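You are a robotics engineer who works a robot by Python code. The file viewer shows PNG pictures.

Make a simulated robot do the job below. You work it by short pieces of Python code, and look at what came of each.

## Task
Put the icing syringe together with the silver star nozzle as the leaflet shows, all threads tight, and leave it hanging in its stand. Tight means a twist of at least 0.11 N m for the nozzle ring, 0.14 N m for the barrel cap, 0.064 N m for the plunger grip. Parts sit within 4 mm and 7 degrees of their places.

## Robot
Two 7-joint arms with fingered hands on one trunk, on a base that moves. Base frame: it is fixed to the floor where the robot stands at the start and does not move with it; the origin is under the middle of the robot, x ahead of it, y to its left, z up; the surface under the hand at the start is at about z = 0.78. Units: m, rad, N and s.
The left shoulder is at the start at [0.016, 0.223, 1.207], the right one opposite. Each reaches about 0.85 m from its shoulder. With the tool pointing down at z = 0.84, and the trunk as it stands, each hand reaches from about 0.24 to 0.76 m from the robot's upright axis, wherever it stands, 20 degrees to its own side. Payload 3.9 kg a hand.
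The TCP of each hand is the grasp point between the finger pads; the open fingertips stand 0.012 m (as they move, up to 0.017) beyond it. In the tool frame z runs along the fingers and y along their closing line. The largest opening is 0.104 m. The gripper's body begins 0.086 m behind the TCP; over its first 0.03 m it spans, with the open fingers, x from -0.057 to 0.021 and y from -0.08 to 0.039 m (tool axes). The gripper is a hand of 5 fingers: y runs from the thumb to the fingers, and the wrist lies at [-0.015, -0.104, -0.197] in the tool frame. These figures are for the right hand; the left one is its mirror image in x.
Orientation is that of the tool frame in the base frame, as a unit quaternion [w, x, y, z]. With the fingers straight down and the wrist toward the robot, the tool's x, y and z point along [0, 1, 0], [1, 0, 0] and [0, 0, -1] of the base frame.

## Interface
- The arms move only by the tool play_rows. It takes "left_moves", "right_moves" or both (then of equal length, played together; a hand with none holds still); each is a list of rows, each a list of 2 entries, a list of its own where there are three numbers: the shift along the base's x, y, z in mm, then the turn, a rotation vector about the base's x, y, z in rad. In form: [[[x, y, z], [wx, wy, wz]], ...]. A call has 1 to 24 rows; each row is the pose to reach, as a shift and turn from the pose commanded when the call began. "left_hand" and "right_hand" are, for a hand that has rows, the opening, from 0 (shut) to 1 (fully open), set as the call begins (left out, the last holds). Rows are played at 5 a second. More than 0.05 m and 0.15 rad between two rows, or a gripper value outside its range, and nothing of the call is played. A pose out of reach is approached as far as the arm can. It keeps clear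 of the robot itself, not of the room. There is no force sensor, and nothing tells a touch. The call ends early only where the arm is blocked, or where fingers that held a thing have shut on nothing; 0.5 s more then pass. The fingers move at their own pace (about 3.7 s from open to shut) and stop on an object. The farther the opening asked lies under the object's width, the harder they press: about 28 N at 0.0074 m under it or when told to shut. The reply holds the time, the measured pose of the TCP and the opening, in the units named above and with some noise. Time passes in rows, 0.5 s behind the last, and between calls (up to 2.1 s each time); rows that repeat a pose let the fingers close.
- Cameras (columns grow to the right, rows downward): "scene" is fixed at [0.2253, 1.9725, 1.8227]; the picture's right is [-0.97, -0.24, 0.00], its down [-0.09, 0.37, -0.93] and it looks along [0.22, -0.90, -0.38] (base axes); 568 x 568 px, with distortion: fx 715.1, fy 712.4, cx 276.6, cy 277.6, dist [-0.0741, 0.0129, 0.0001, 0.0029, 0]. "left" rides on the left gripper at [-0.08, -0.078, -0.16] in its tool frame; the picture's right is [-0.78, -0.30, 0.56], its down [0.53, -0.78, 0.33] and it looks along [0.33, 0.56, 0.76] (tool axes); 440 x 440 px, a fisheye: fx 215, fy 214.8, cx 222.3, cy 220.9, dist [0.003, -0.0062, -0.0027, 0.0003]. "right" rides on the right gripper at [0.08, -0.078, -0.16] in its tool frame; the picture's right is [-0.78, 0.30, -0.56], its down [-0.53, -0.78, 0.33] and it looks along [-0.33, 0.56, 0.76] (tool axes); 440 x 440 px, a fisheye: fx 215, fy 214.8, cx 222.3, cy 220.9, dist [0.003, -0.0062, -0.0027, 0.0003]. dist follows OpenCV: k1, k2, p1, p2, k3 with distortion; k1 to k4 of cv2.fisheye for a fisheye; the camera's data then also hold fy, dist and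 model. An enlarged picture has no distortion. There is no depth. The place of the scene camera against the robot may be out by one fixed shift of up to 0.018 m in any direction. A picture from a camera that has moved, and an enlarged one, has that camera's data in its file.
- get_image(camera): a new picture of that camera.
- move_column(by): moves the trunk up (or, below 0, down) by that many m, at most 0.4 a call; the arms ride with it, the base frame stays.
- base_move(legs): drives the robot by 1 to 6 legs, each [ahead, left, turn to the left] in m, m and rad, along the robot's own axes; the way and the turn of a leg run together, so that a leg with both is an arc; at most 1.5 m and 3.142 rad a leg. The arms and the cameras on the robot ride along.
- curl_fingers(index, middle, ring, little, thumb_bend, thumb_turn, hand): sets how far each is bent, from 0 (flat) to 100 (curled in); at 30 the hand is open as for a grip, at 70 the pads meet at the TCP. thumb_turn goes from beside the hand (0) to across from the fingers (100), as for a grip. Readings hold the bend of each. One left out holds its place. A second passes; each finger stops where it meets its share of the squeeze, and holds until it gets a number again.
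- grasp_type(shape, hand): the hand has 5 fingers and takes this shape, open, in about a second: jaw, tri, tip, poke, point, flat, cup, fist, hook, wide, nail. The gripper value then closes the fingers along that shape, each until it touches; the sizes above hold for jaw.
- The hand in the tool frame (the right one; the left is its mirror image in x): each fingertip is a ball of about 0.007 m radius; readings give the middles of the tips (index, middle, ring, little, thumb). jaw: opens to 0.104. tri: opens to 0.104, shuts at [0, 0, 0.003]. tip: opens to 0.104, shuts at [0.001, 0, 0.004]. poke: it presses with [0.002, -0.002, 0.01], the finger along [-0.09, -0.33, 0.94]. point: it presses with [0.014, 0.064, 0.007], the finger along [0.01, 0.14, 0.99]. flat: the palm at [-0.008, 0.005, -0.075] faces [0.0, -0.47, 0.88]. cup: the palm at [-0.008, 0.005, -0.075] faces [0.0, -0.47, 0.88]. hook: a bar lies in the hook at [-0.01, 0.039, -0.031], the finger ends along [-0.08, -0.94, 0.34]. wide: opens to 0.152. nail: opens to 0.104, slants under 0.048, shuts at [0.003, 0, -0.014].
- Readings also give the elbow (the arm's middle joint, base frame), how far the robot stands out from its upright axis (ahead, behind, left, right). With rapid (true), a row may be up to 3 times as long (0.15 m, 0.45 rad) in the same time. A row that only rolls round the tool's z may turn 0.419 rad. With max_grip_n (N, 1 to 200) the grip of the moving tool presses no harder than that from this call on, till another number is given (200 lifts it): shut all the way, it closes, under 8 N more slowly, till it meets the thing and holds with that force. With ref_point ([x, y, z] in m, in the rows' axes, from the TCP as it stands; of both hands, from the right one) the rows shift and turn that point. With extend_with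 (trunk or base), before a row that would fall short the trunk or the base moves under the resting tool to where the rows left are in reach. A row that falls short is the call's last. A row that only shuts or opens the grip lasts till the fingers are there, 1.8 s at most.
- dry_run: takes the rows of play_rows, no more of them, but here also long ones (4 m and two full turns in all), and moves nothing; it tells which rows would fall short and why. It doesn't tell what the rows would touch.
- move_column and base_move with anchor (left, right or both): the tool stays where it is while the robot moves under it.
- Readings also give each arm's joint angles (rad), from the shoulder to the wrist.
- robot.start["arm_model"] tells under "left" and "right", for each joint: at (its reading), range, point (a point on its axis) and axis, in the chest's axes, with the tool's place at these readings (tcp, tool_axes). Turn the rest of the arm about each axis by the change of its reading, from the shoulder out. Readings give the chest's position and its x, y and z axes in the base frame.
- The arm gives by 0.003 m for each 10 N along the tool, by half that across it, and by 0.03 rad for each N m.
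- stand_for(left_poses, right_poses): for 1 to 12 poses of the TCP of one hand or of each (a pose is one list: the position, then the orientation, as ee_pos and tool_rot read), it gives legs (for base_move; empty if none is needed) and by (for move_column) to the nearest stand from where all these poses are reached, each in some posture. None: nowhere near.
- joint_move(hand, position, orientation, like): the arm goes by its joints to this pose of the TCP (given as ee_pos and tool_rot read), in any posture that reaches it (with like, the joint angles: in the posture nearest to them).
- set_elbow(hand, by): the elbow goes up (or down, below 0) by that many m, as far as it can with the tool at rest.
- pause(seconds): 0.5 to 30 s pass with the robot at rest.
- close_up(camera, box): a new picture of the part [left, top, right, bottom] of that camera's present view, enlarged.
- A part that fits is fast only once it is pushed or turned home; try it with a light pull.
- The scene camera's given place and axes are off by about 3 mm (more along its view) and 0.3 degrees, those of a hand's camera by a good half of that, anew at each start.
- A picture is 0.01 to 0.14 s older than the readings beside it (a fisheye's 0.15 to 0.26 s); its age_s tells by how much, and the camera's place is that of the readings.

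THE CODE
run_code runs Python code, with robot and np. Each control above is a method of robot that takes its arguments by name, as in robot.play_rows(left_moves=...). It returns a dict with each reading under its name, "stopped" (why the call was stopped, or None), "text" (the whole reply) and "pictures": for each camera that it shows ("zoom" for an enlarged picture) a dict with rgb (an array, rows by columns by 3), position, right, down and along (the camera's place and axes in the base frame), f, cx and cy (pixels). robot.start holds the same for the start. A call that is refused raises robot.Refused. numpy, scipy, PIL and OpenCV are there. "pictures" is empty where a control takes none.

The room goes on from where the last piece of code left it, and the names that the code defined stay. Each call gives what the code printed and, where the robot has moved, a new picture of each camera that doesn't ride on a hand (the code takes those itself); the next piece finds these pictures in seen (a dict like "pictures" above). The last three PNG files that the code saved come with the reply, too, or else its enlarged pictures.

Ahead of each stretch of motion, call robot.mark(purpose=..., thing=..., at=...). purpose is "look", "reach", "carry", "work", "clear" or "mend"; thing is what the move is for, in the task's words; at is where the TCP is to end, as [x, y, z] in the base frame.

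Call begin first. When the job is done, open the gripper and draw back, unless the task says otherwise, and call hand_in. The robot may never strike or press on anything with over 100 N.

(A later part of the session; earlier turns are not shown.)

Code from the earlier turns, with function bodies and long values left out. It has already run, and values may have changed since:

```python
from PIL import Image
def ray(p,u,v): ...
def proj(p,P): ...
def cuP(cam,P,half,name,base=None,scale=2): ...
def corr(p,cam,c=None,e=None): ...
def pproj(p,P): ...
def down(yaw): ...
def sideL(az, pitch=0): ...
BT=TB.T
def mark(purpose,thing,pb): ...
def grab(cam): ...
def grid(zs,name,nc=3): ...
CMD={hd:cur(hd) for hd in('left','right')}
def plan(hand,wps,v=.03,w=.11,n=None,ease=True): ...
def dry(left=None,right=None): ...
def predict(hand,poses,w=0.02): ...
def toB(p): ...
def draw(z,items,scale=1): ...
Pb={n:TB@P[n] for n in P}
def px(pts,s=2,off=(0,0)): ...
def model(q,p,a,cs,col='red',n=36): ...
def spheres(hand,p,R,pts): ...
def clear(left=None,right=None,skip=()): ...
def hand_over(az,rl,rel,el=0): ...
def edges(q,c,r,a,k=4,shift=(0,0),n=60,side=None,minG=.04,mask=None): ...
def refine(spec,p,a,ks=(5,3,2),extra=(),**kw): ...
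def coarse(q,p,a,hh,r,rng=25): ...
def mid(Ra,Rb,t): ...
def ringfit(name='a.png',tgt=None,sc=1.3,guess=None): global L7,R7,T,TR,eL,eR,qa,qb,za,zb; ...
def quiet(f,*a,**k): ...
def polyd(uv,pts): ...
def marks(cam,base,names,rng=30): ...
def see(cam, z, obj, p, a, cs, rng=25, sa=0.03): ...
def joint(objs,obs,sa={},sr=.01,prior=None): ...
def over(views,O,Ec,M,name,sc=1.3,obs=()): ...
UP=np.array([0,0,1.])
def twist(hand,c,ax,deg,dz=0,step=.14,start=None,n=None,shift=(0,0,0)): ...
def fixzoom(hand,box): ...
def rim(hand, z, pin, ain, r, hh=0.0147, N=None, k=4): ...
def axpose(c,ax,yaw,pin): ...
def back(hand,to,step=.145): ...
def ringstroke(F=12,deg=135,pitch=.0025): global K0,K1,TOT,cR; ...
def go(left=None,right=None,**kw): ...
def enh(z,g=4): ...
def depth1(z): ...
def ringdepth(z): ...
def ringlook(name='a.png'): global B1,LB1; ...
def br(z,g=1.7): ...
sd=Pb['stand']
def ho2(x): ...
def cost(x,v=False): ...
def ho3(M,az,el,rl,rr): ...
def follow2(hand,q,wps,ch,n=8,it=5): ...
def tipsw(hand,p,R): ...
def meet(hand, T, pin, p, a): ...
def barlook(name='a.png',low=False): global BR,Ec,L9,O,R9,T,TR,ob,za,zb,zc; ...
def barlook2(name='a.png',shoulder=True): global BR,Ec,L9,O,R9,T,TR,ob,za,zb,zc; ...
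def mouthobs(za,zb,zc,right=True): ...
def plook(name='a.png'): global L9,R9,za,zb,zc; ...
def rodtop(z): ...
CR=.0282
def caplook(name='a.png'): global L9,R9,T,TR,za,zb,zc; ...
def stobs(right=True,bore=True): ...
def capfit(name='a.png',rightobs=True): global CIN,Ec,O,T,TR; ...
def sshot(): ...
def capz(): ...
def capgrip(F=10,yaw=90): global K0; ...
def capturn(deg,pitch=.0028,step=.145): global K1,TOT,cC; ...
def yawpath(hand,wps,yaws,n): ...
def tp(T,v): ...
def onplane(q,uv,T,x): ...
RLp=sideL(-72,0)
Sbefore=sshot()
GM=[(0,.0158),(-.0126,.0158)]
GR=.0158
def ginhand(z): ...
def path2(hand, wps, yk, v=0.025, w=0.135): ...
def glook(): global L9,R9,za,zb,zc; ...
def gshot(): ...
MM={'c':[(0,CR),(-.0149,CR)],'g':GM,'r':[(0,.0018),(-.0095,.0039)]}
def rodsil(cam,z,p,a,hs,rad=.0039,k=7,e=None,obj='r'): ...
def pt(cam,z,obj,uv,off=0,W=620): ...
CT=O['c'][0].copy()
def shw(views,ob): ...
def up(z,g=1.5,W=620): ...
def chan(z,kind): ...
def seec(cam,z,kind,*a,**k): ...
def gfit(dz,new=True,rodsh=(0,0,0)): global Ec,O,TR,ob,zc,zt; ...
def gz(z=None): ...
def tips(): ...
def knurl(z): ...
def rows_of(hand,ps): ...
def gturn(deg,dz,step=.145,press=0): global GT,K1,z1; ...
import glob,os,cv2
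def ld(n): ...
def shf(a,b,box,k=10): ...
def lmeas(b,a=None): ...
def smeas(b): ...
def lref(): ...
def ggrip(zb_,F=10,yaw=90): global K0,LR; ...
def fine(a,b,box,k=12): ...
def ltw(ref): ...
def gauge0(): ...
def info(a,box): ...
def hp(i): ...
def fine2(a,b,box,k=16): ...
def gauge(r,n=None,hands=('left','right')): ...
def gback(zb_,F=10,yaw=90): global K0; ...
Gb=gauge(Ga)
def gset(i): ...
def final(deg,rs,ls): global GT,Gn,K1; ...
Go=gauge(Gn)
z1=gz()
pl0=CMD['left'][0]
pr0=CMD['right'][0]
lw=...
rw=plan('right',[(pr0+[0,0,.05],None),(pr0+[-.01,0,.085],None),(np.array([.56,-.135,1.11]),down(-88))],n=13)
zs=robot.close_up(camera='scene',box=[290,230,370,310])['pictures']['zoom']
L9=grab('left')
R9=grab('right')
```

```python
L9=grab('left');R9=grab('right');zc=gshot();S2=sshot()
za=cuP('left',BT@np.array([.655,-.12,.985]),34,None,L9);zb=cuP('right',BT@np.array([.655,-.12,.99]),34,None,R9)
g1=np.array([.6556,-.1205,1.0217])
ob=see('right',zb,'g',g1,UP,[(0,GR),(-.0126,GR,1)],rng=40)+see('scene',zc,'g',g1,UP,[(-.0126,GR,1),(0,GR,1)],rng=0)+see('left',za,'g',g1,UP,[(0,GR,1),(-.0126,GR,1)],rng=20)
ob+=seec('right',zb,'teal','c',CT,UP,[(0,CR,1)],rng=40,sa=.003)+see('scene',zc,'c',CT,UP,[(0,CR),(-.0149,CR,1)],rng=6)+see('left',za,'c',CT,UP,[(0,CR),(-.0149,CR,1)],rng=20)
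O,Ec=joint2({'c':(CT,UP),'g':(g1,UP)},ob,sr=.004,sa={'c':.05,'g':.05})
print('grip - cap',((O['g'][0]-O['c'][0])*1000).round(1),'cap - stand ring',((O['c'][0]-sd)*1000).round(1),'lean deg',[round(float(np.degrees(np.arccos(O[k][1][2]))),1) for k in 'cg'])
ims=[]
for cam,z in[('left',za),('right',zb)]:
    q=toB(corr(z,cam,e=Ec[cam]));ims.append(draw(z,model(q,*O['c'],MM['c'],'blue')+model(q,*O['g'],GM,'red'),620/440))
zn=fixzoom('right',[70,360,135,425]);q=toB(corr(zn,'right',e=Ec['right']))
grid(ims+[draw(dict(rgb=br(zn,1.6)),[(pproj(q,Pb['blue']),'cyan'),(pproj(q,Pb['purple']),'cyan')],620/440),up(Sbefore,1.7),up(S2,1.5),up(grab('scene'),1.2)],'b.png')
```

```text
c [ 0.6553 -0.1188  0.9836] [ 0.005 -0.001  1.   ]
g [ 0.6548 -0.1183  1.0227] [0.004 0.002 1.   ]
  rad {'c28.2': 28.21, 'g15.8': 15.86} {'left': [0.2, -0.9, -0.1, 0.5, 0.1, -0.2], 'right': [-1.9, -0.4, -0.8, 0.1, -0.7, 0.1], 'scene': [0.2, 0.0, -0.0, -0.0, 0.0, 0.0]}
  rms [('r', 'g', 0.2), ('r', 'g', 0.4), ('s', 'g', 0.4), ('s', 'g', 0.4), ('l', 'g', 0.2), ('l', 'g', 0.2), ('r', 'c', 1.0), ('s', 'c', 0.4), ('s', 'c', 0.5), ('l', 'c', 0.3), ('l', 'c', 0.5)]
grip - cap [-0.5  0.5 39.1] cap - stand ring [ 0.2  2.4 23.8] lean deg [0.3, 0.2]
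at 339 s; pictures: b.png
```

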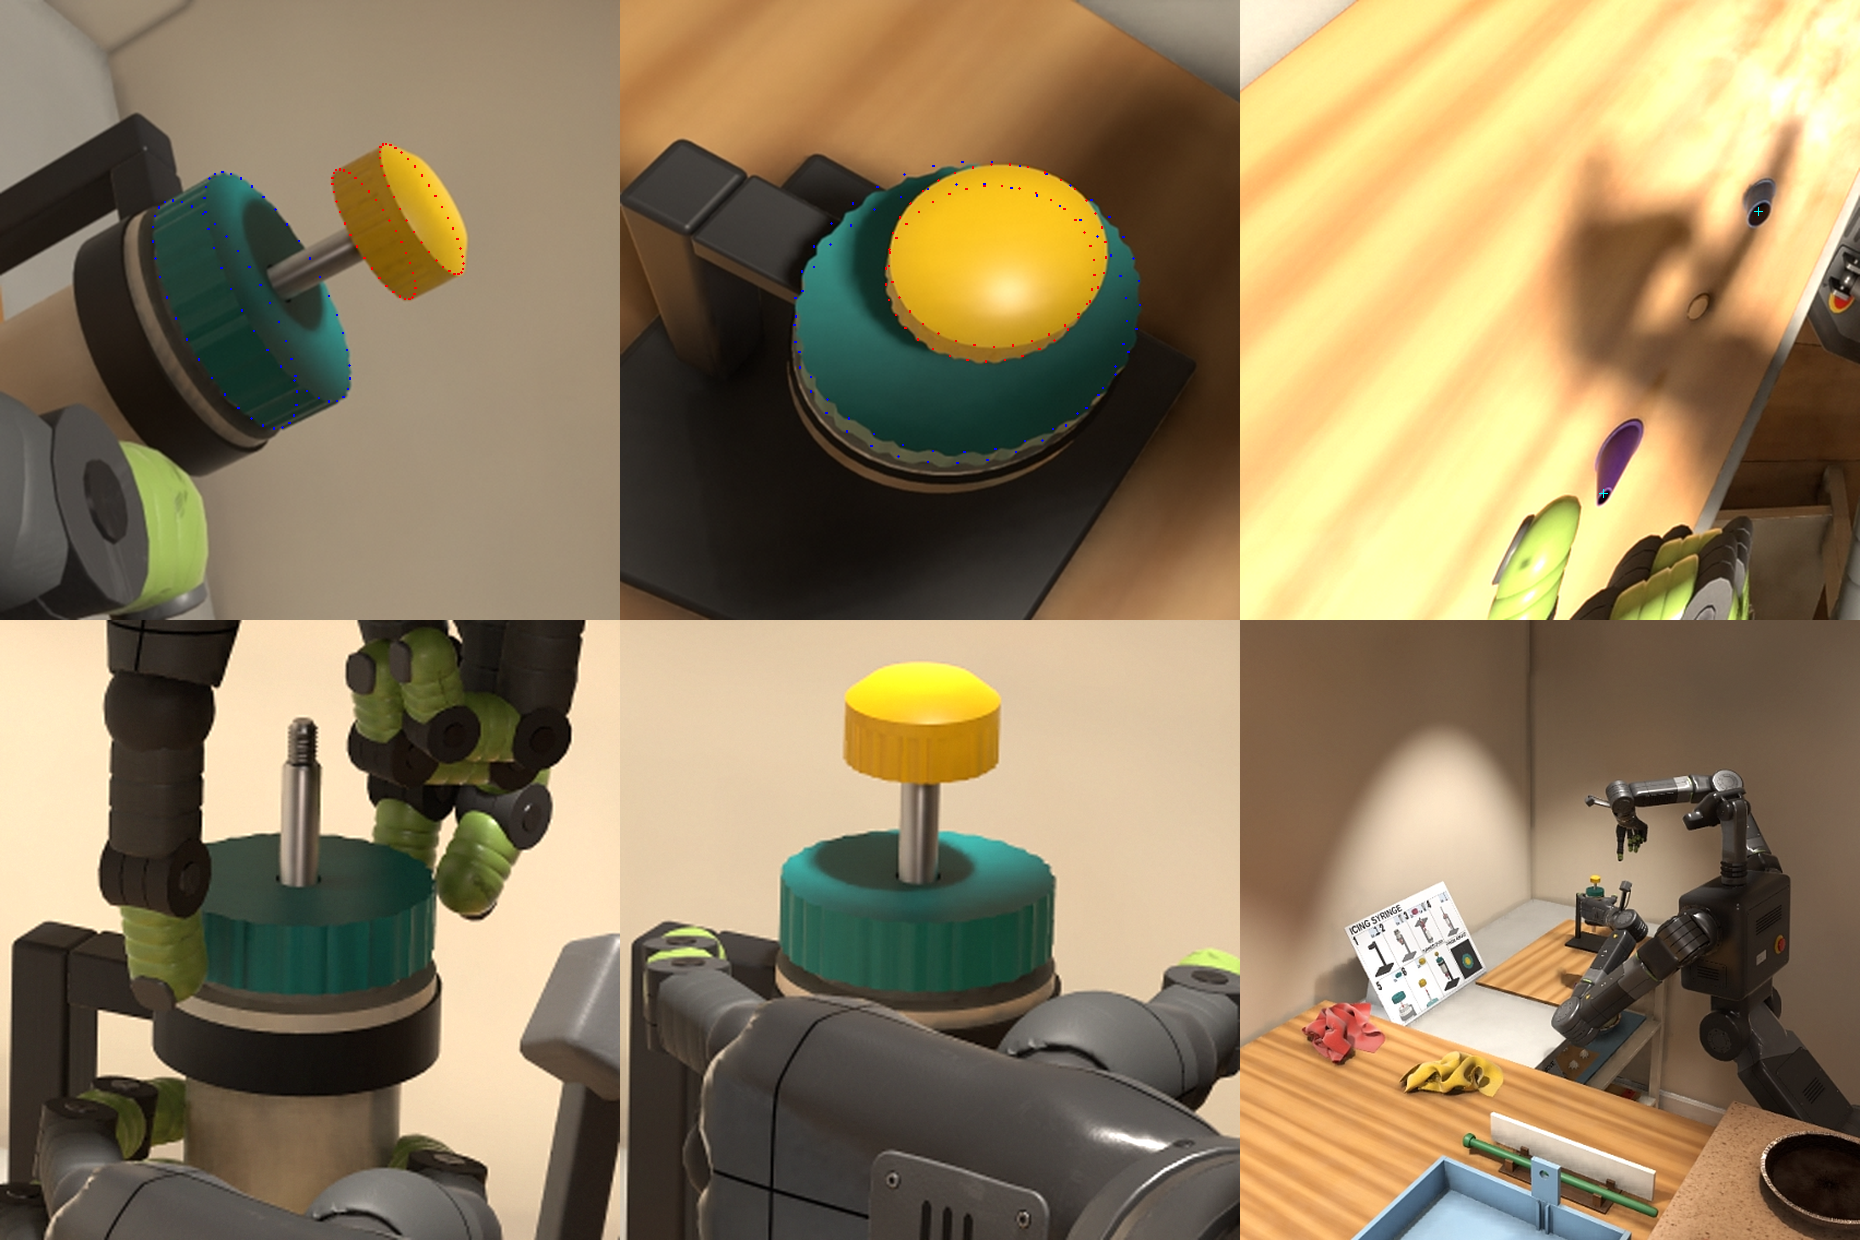

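```python
o_,d_=ray(q,(1700-1240)*440/620,305*440/620);Xd=o_+d_*(.7955-o_[2])/d_[2];print(Xd)
z1=cuP('right',BT@Xd,14,None,R9)
st_=robot.start['pictures'];print(list(st_))
ims=[up(z1,1.3)]
for cam in st_:
    p_=st_[cam];u,v=proj(p_,BT@Xd)[0];print(cam,u,v);W=p_['rgb'].shape[0]
    if 25<u<W-25 and 25<v<W-25: ims.append(up(p_['rgb'][int(v)-25:int(v)+25,int(u)-25:int(u)+25].copy()))
ims.append(up(np.array(Image.open('parts.png').convert('RGB'))))
grid(ims,'b.png')
print(sorted(os.listdir('pics'))[:40])
```

```text
[0.5427 0.1492 0.7955]
['scene', 'right', 'left']
scene 320.94587828892514 336.8226344693309
right 36.82591664111732 159.4836112574004
left 296.8537410589219 280.0221041127615
['000_left.json', '000_left.png', '000_right.json', '000_right.png', '000_scene.json', '000_scene.png', '001_scene.json', '001_scene.png', '002_zoom.json', '002_zoom.png', '003_zoom.json', '003_zoom.png', '004_zoom.json', '004_zoom.png', '005_zoom.json', '005_zoom.png', '006_zoom.json', '006_zoom.png', '007_left.json', '007_left.png', '008_right.json', '008_right.png', '009_zoom.json', '009_zoom.png', '010_zoom.json', '010_zoom.png', '011_zoom.json', '011_zoom.png', '012_zoom.json', '012_zoom.png', '013_zoom.json', '013_zoom.png', '014_zoom.json', '014_zoom.png', '015_zoom.json', '015_zoom.png', '016_zoom.json', '016_zoom.png', '017_zoom.json', '017_zoom.png']
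at 339 s; pictures: b.png
```

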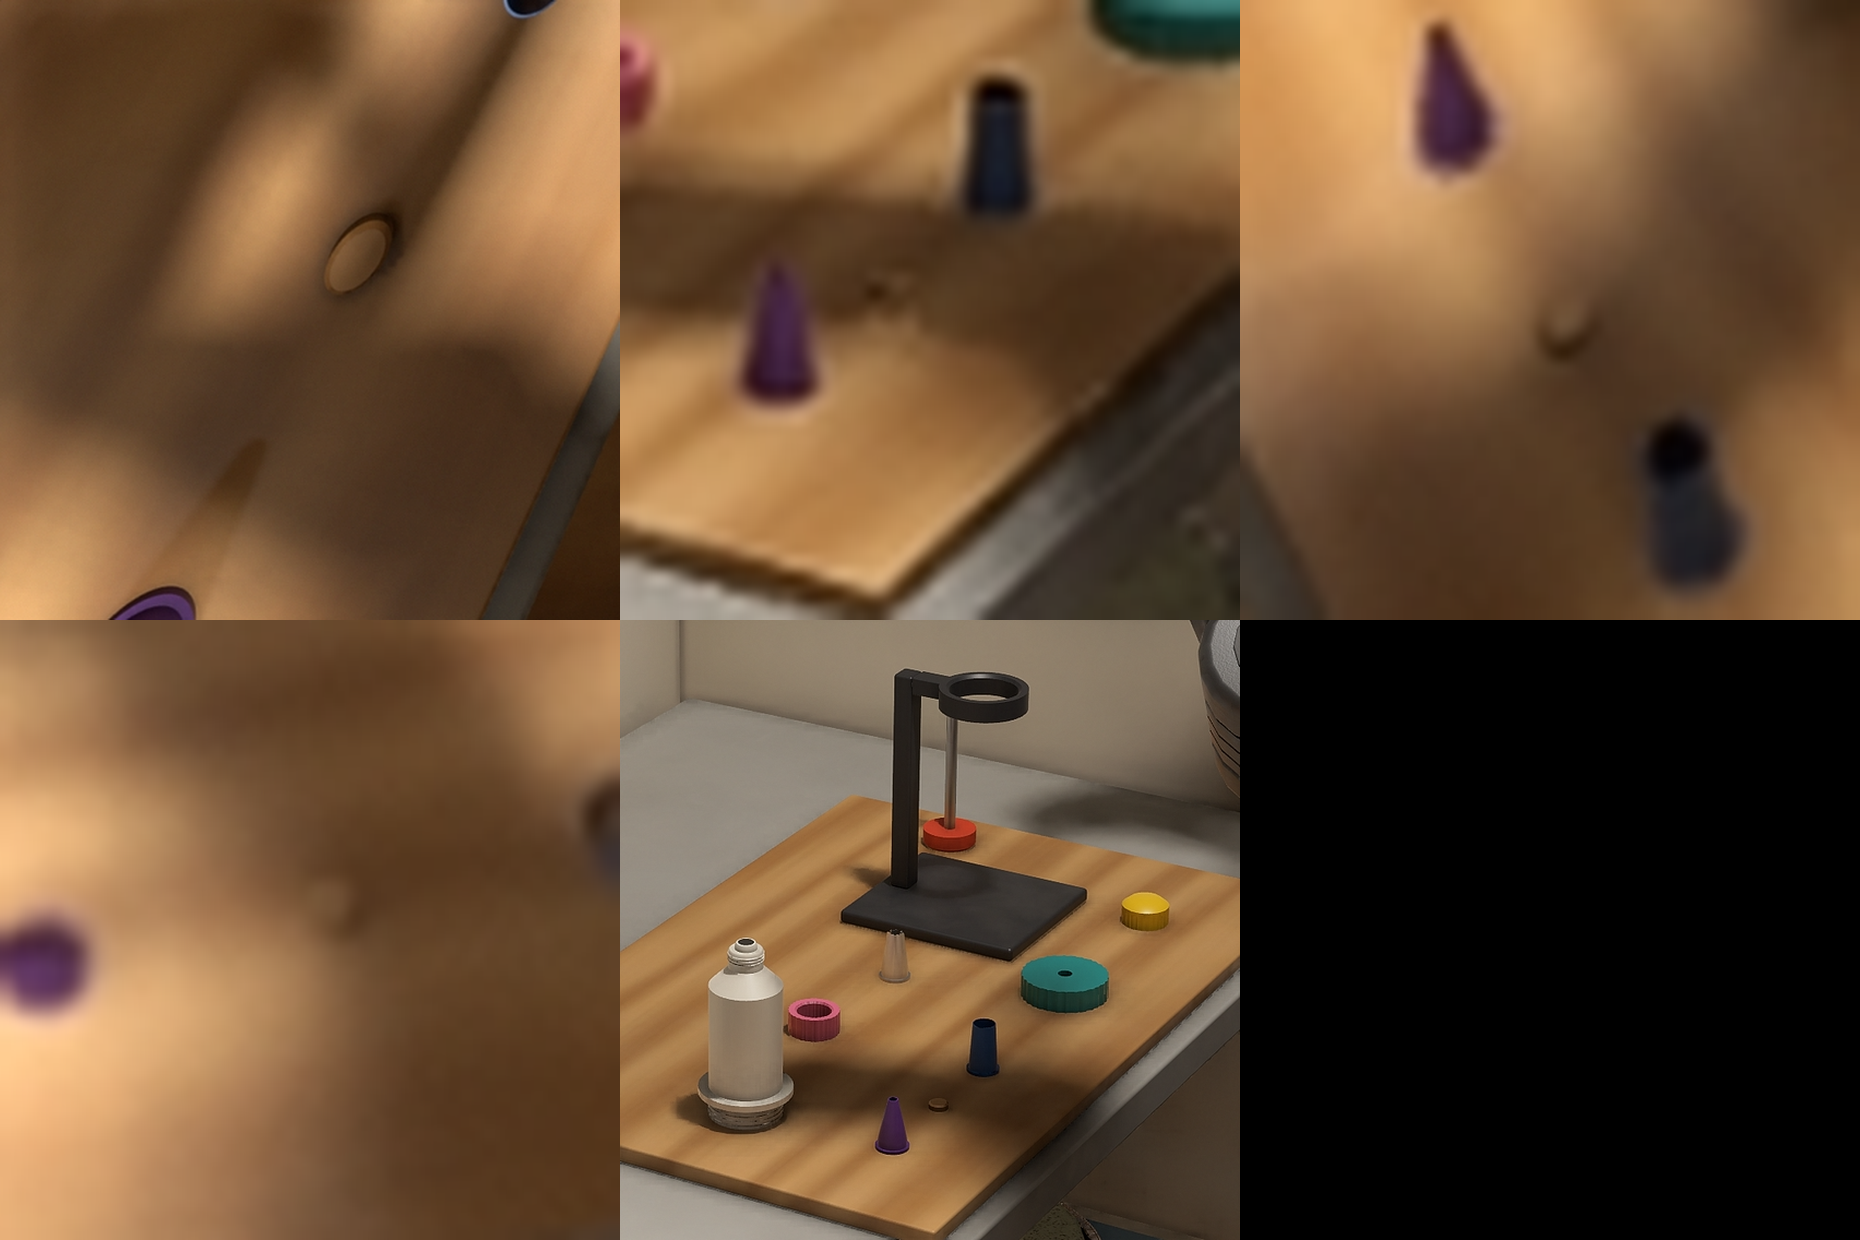

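Request:
hand_in()

```text
Handed in.
```

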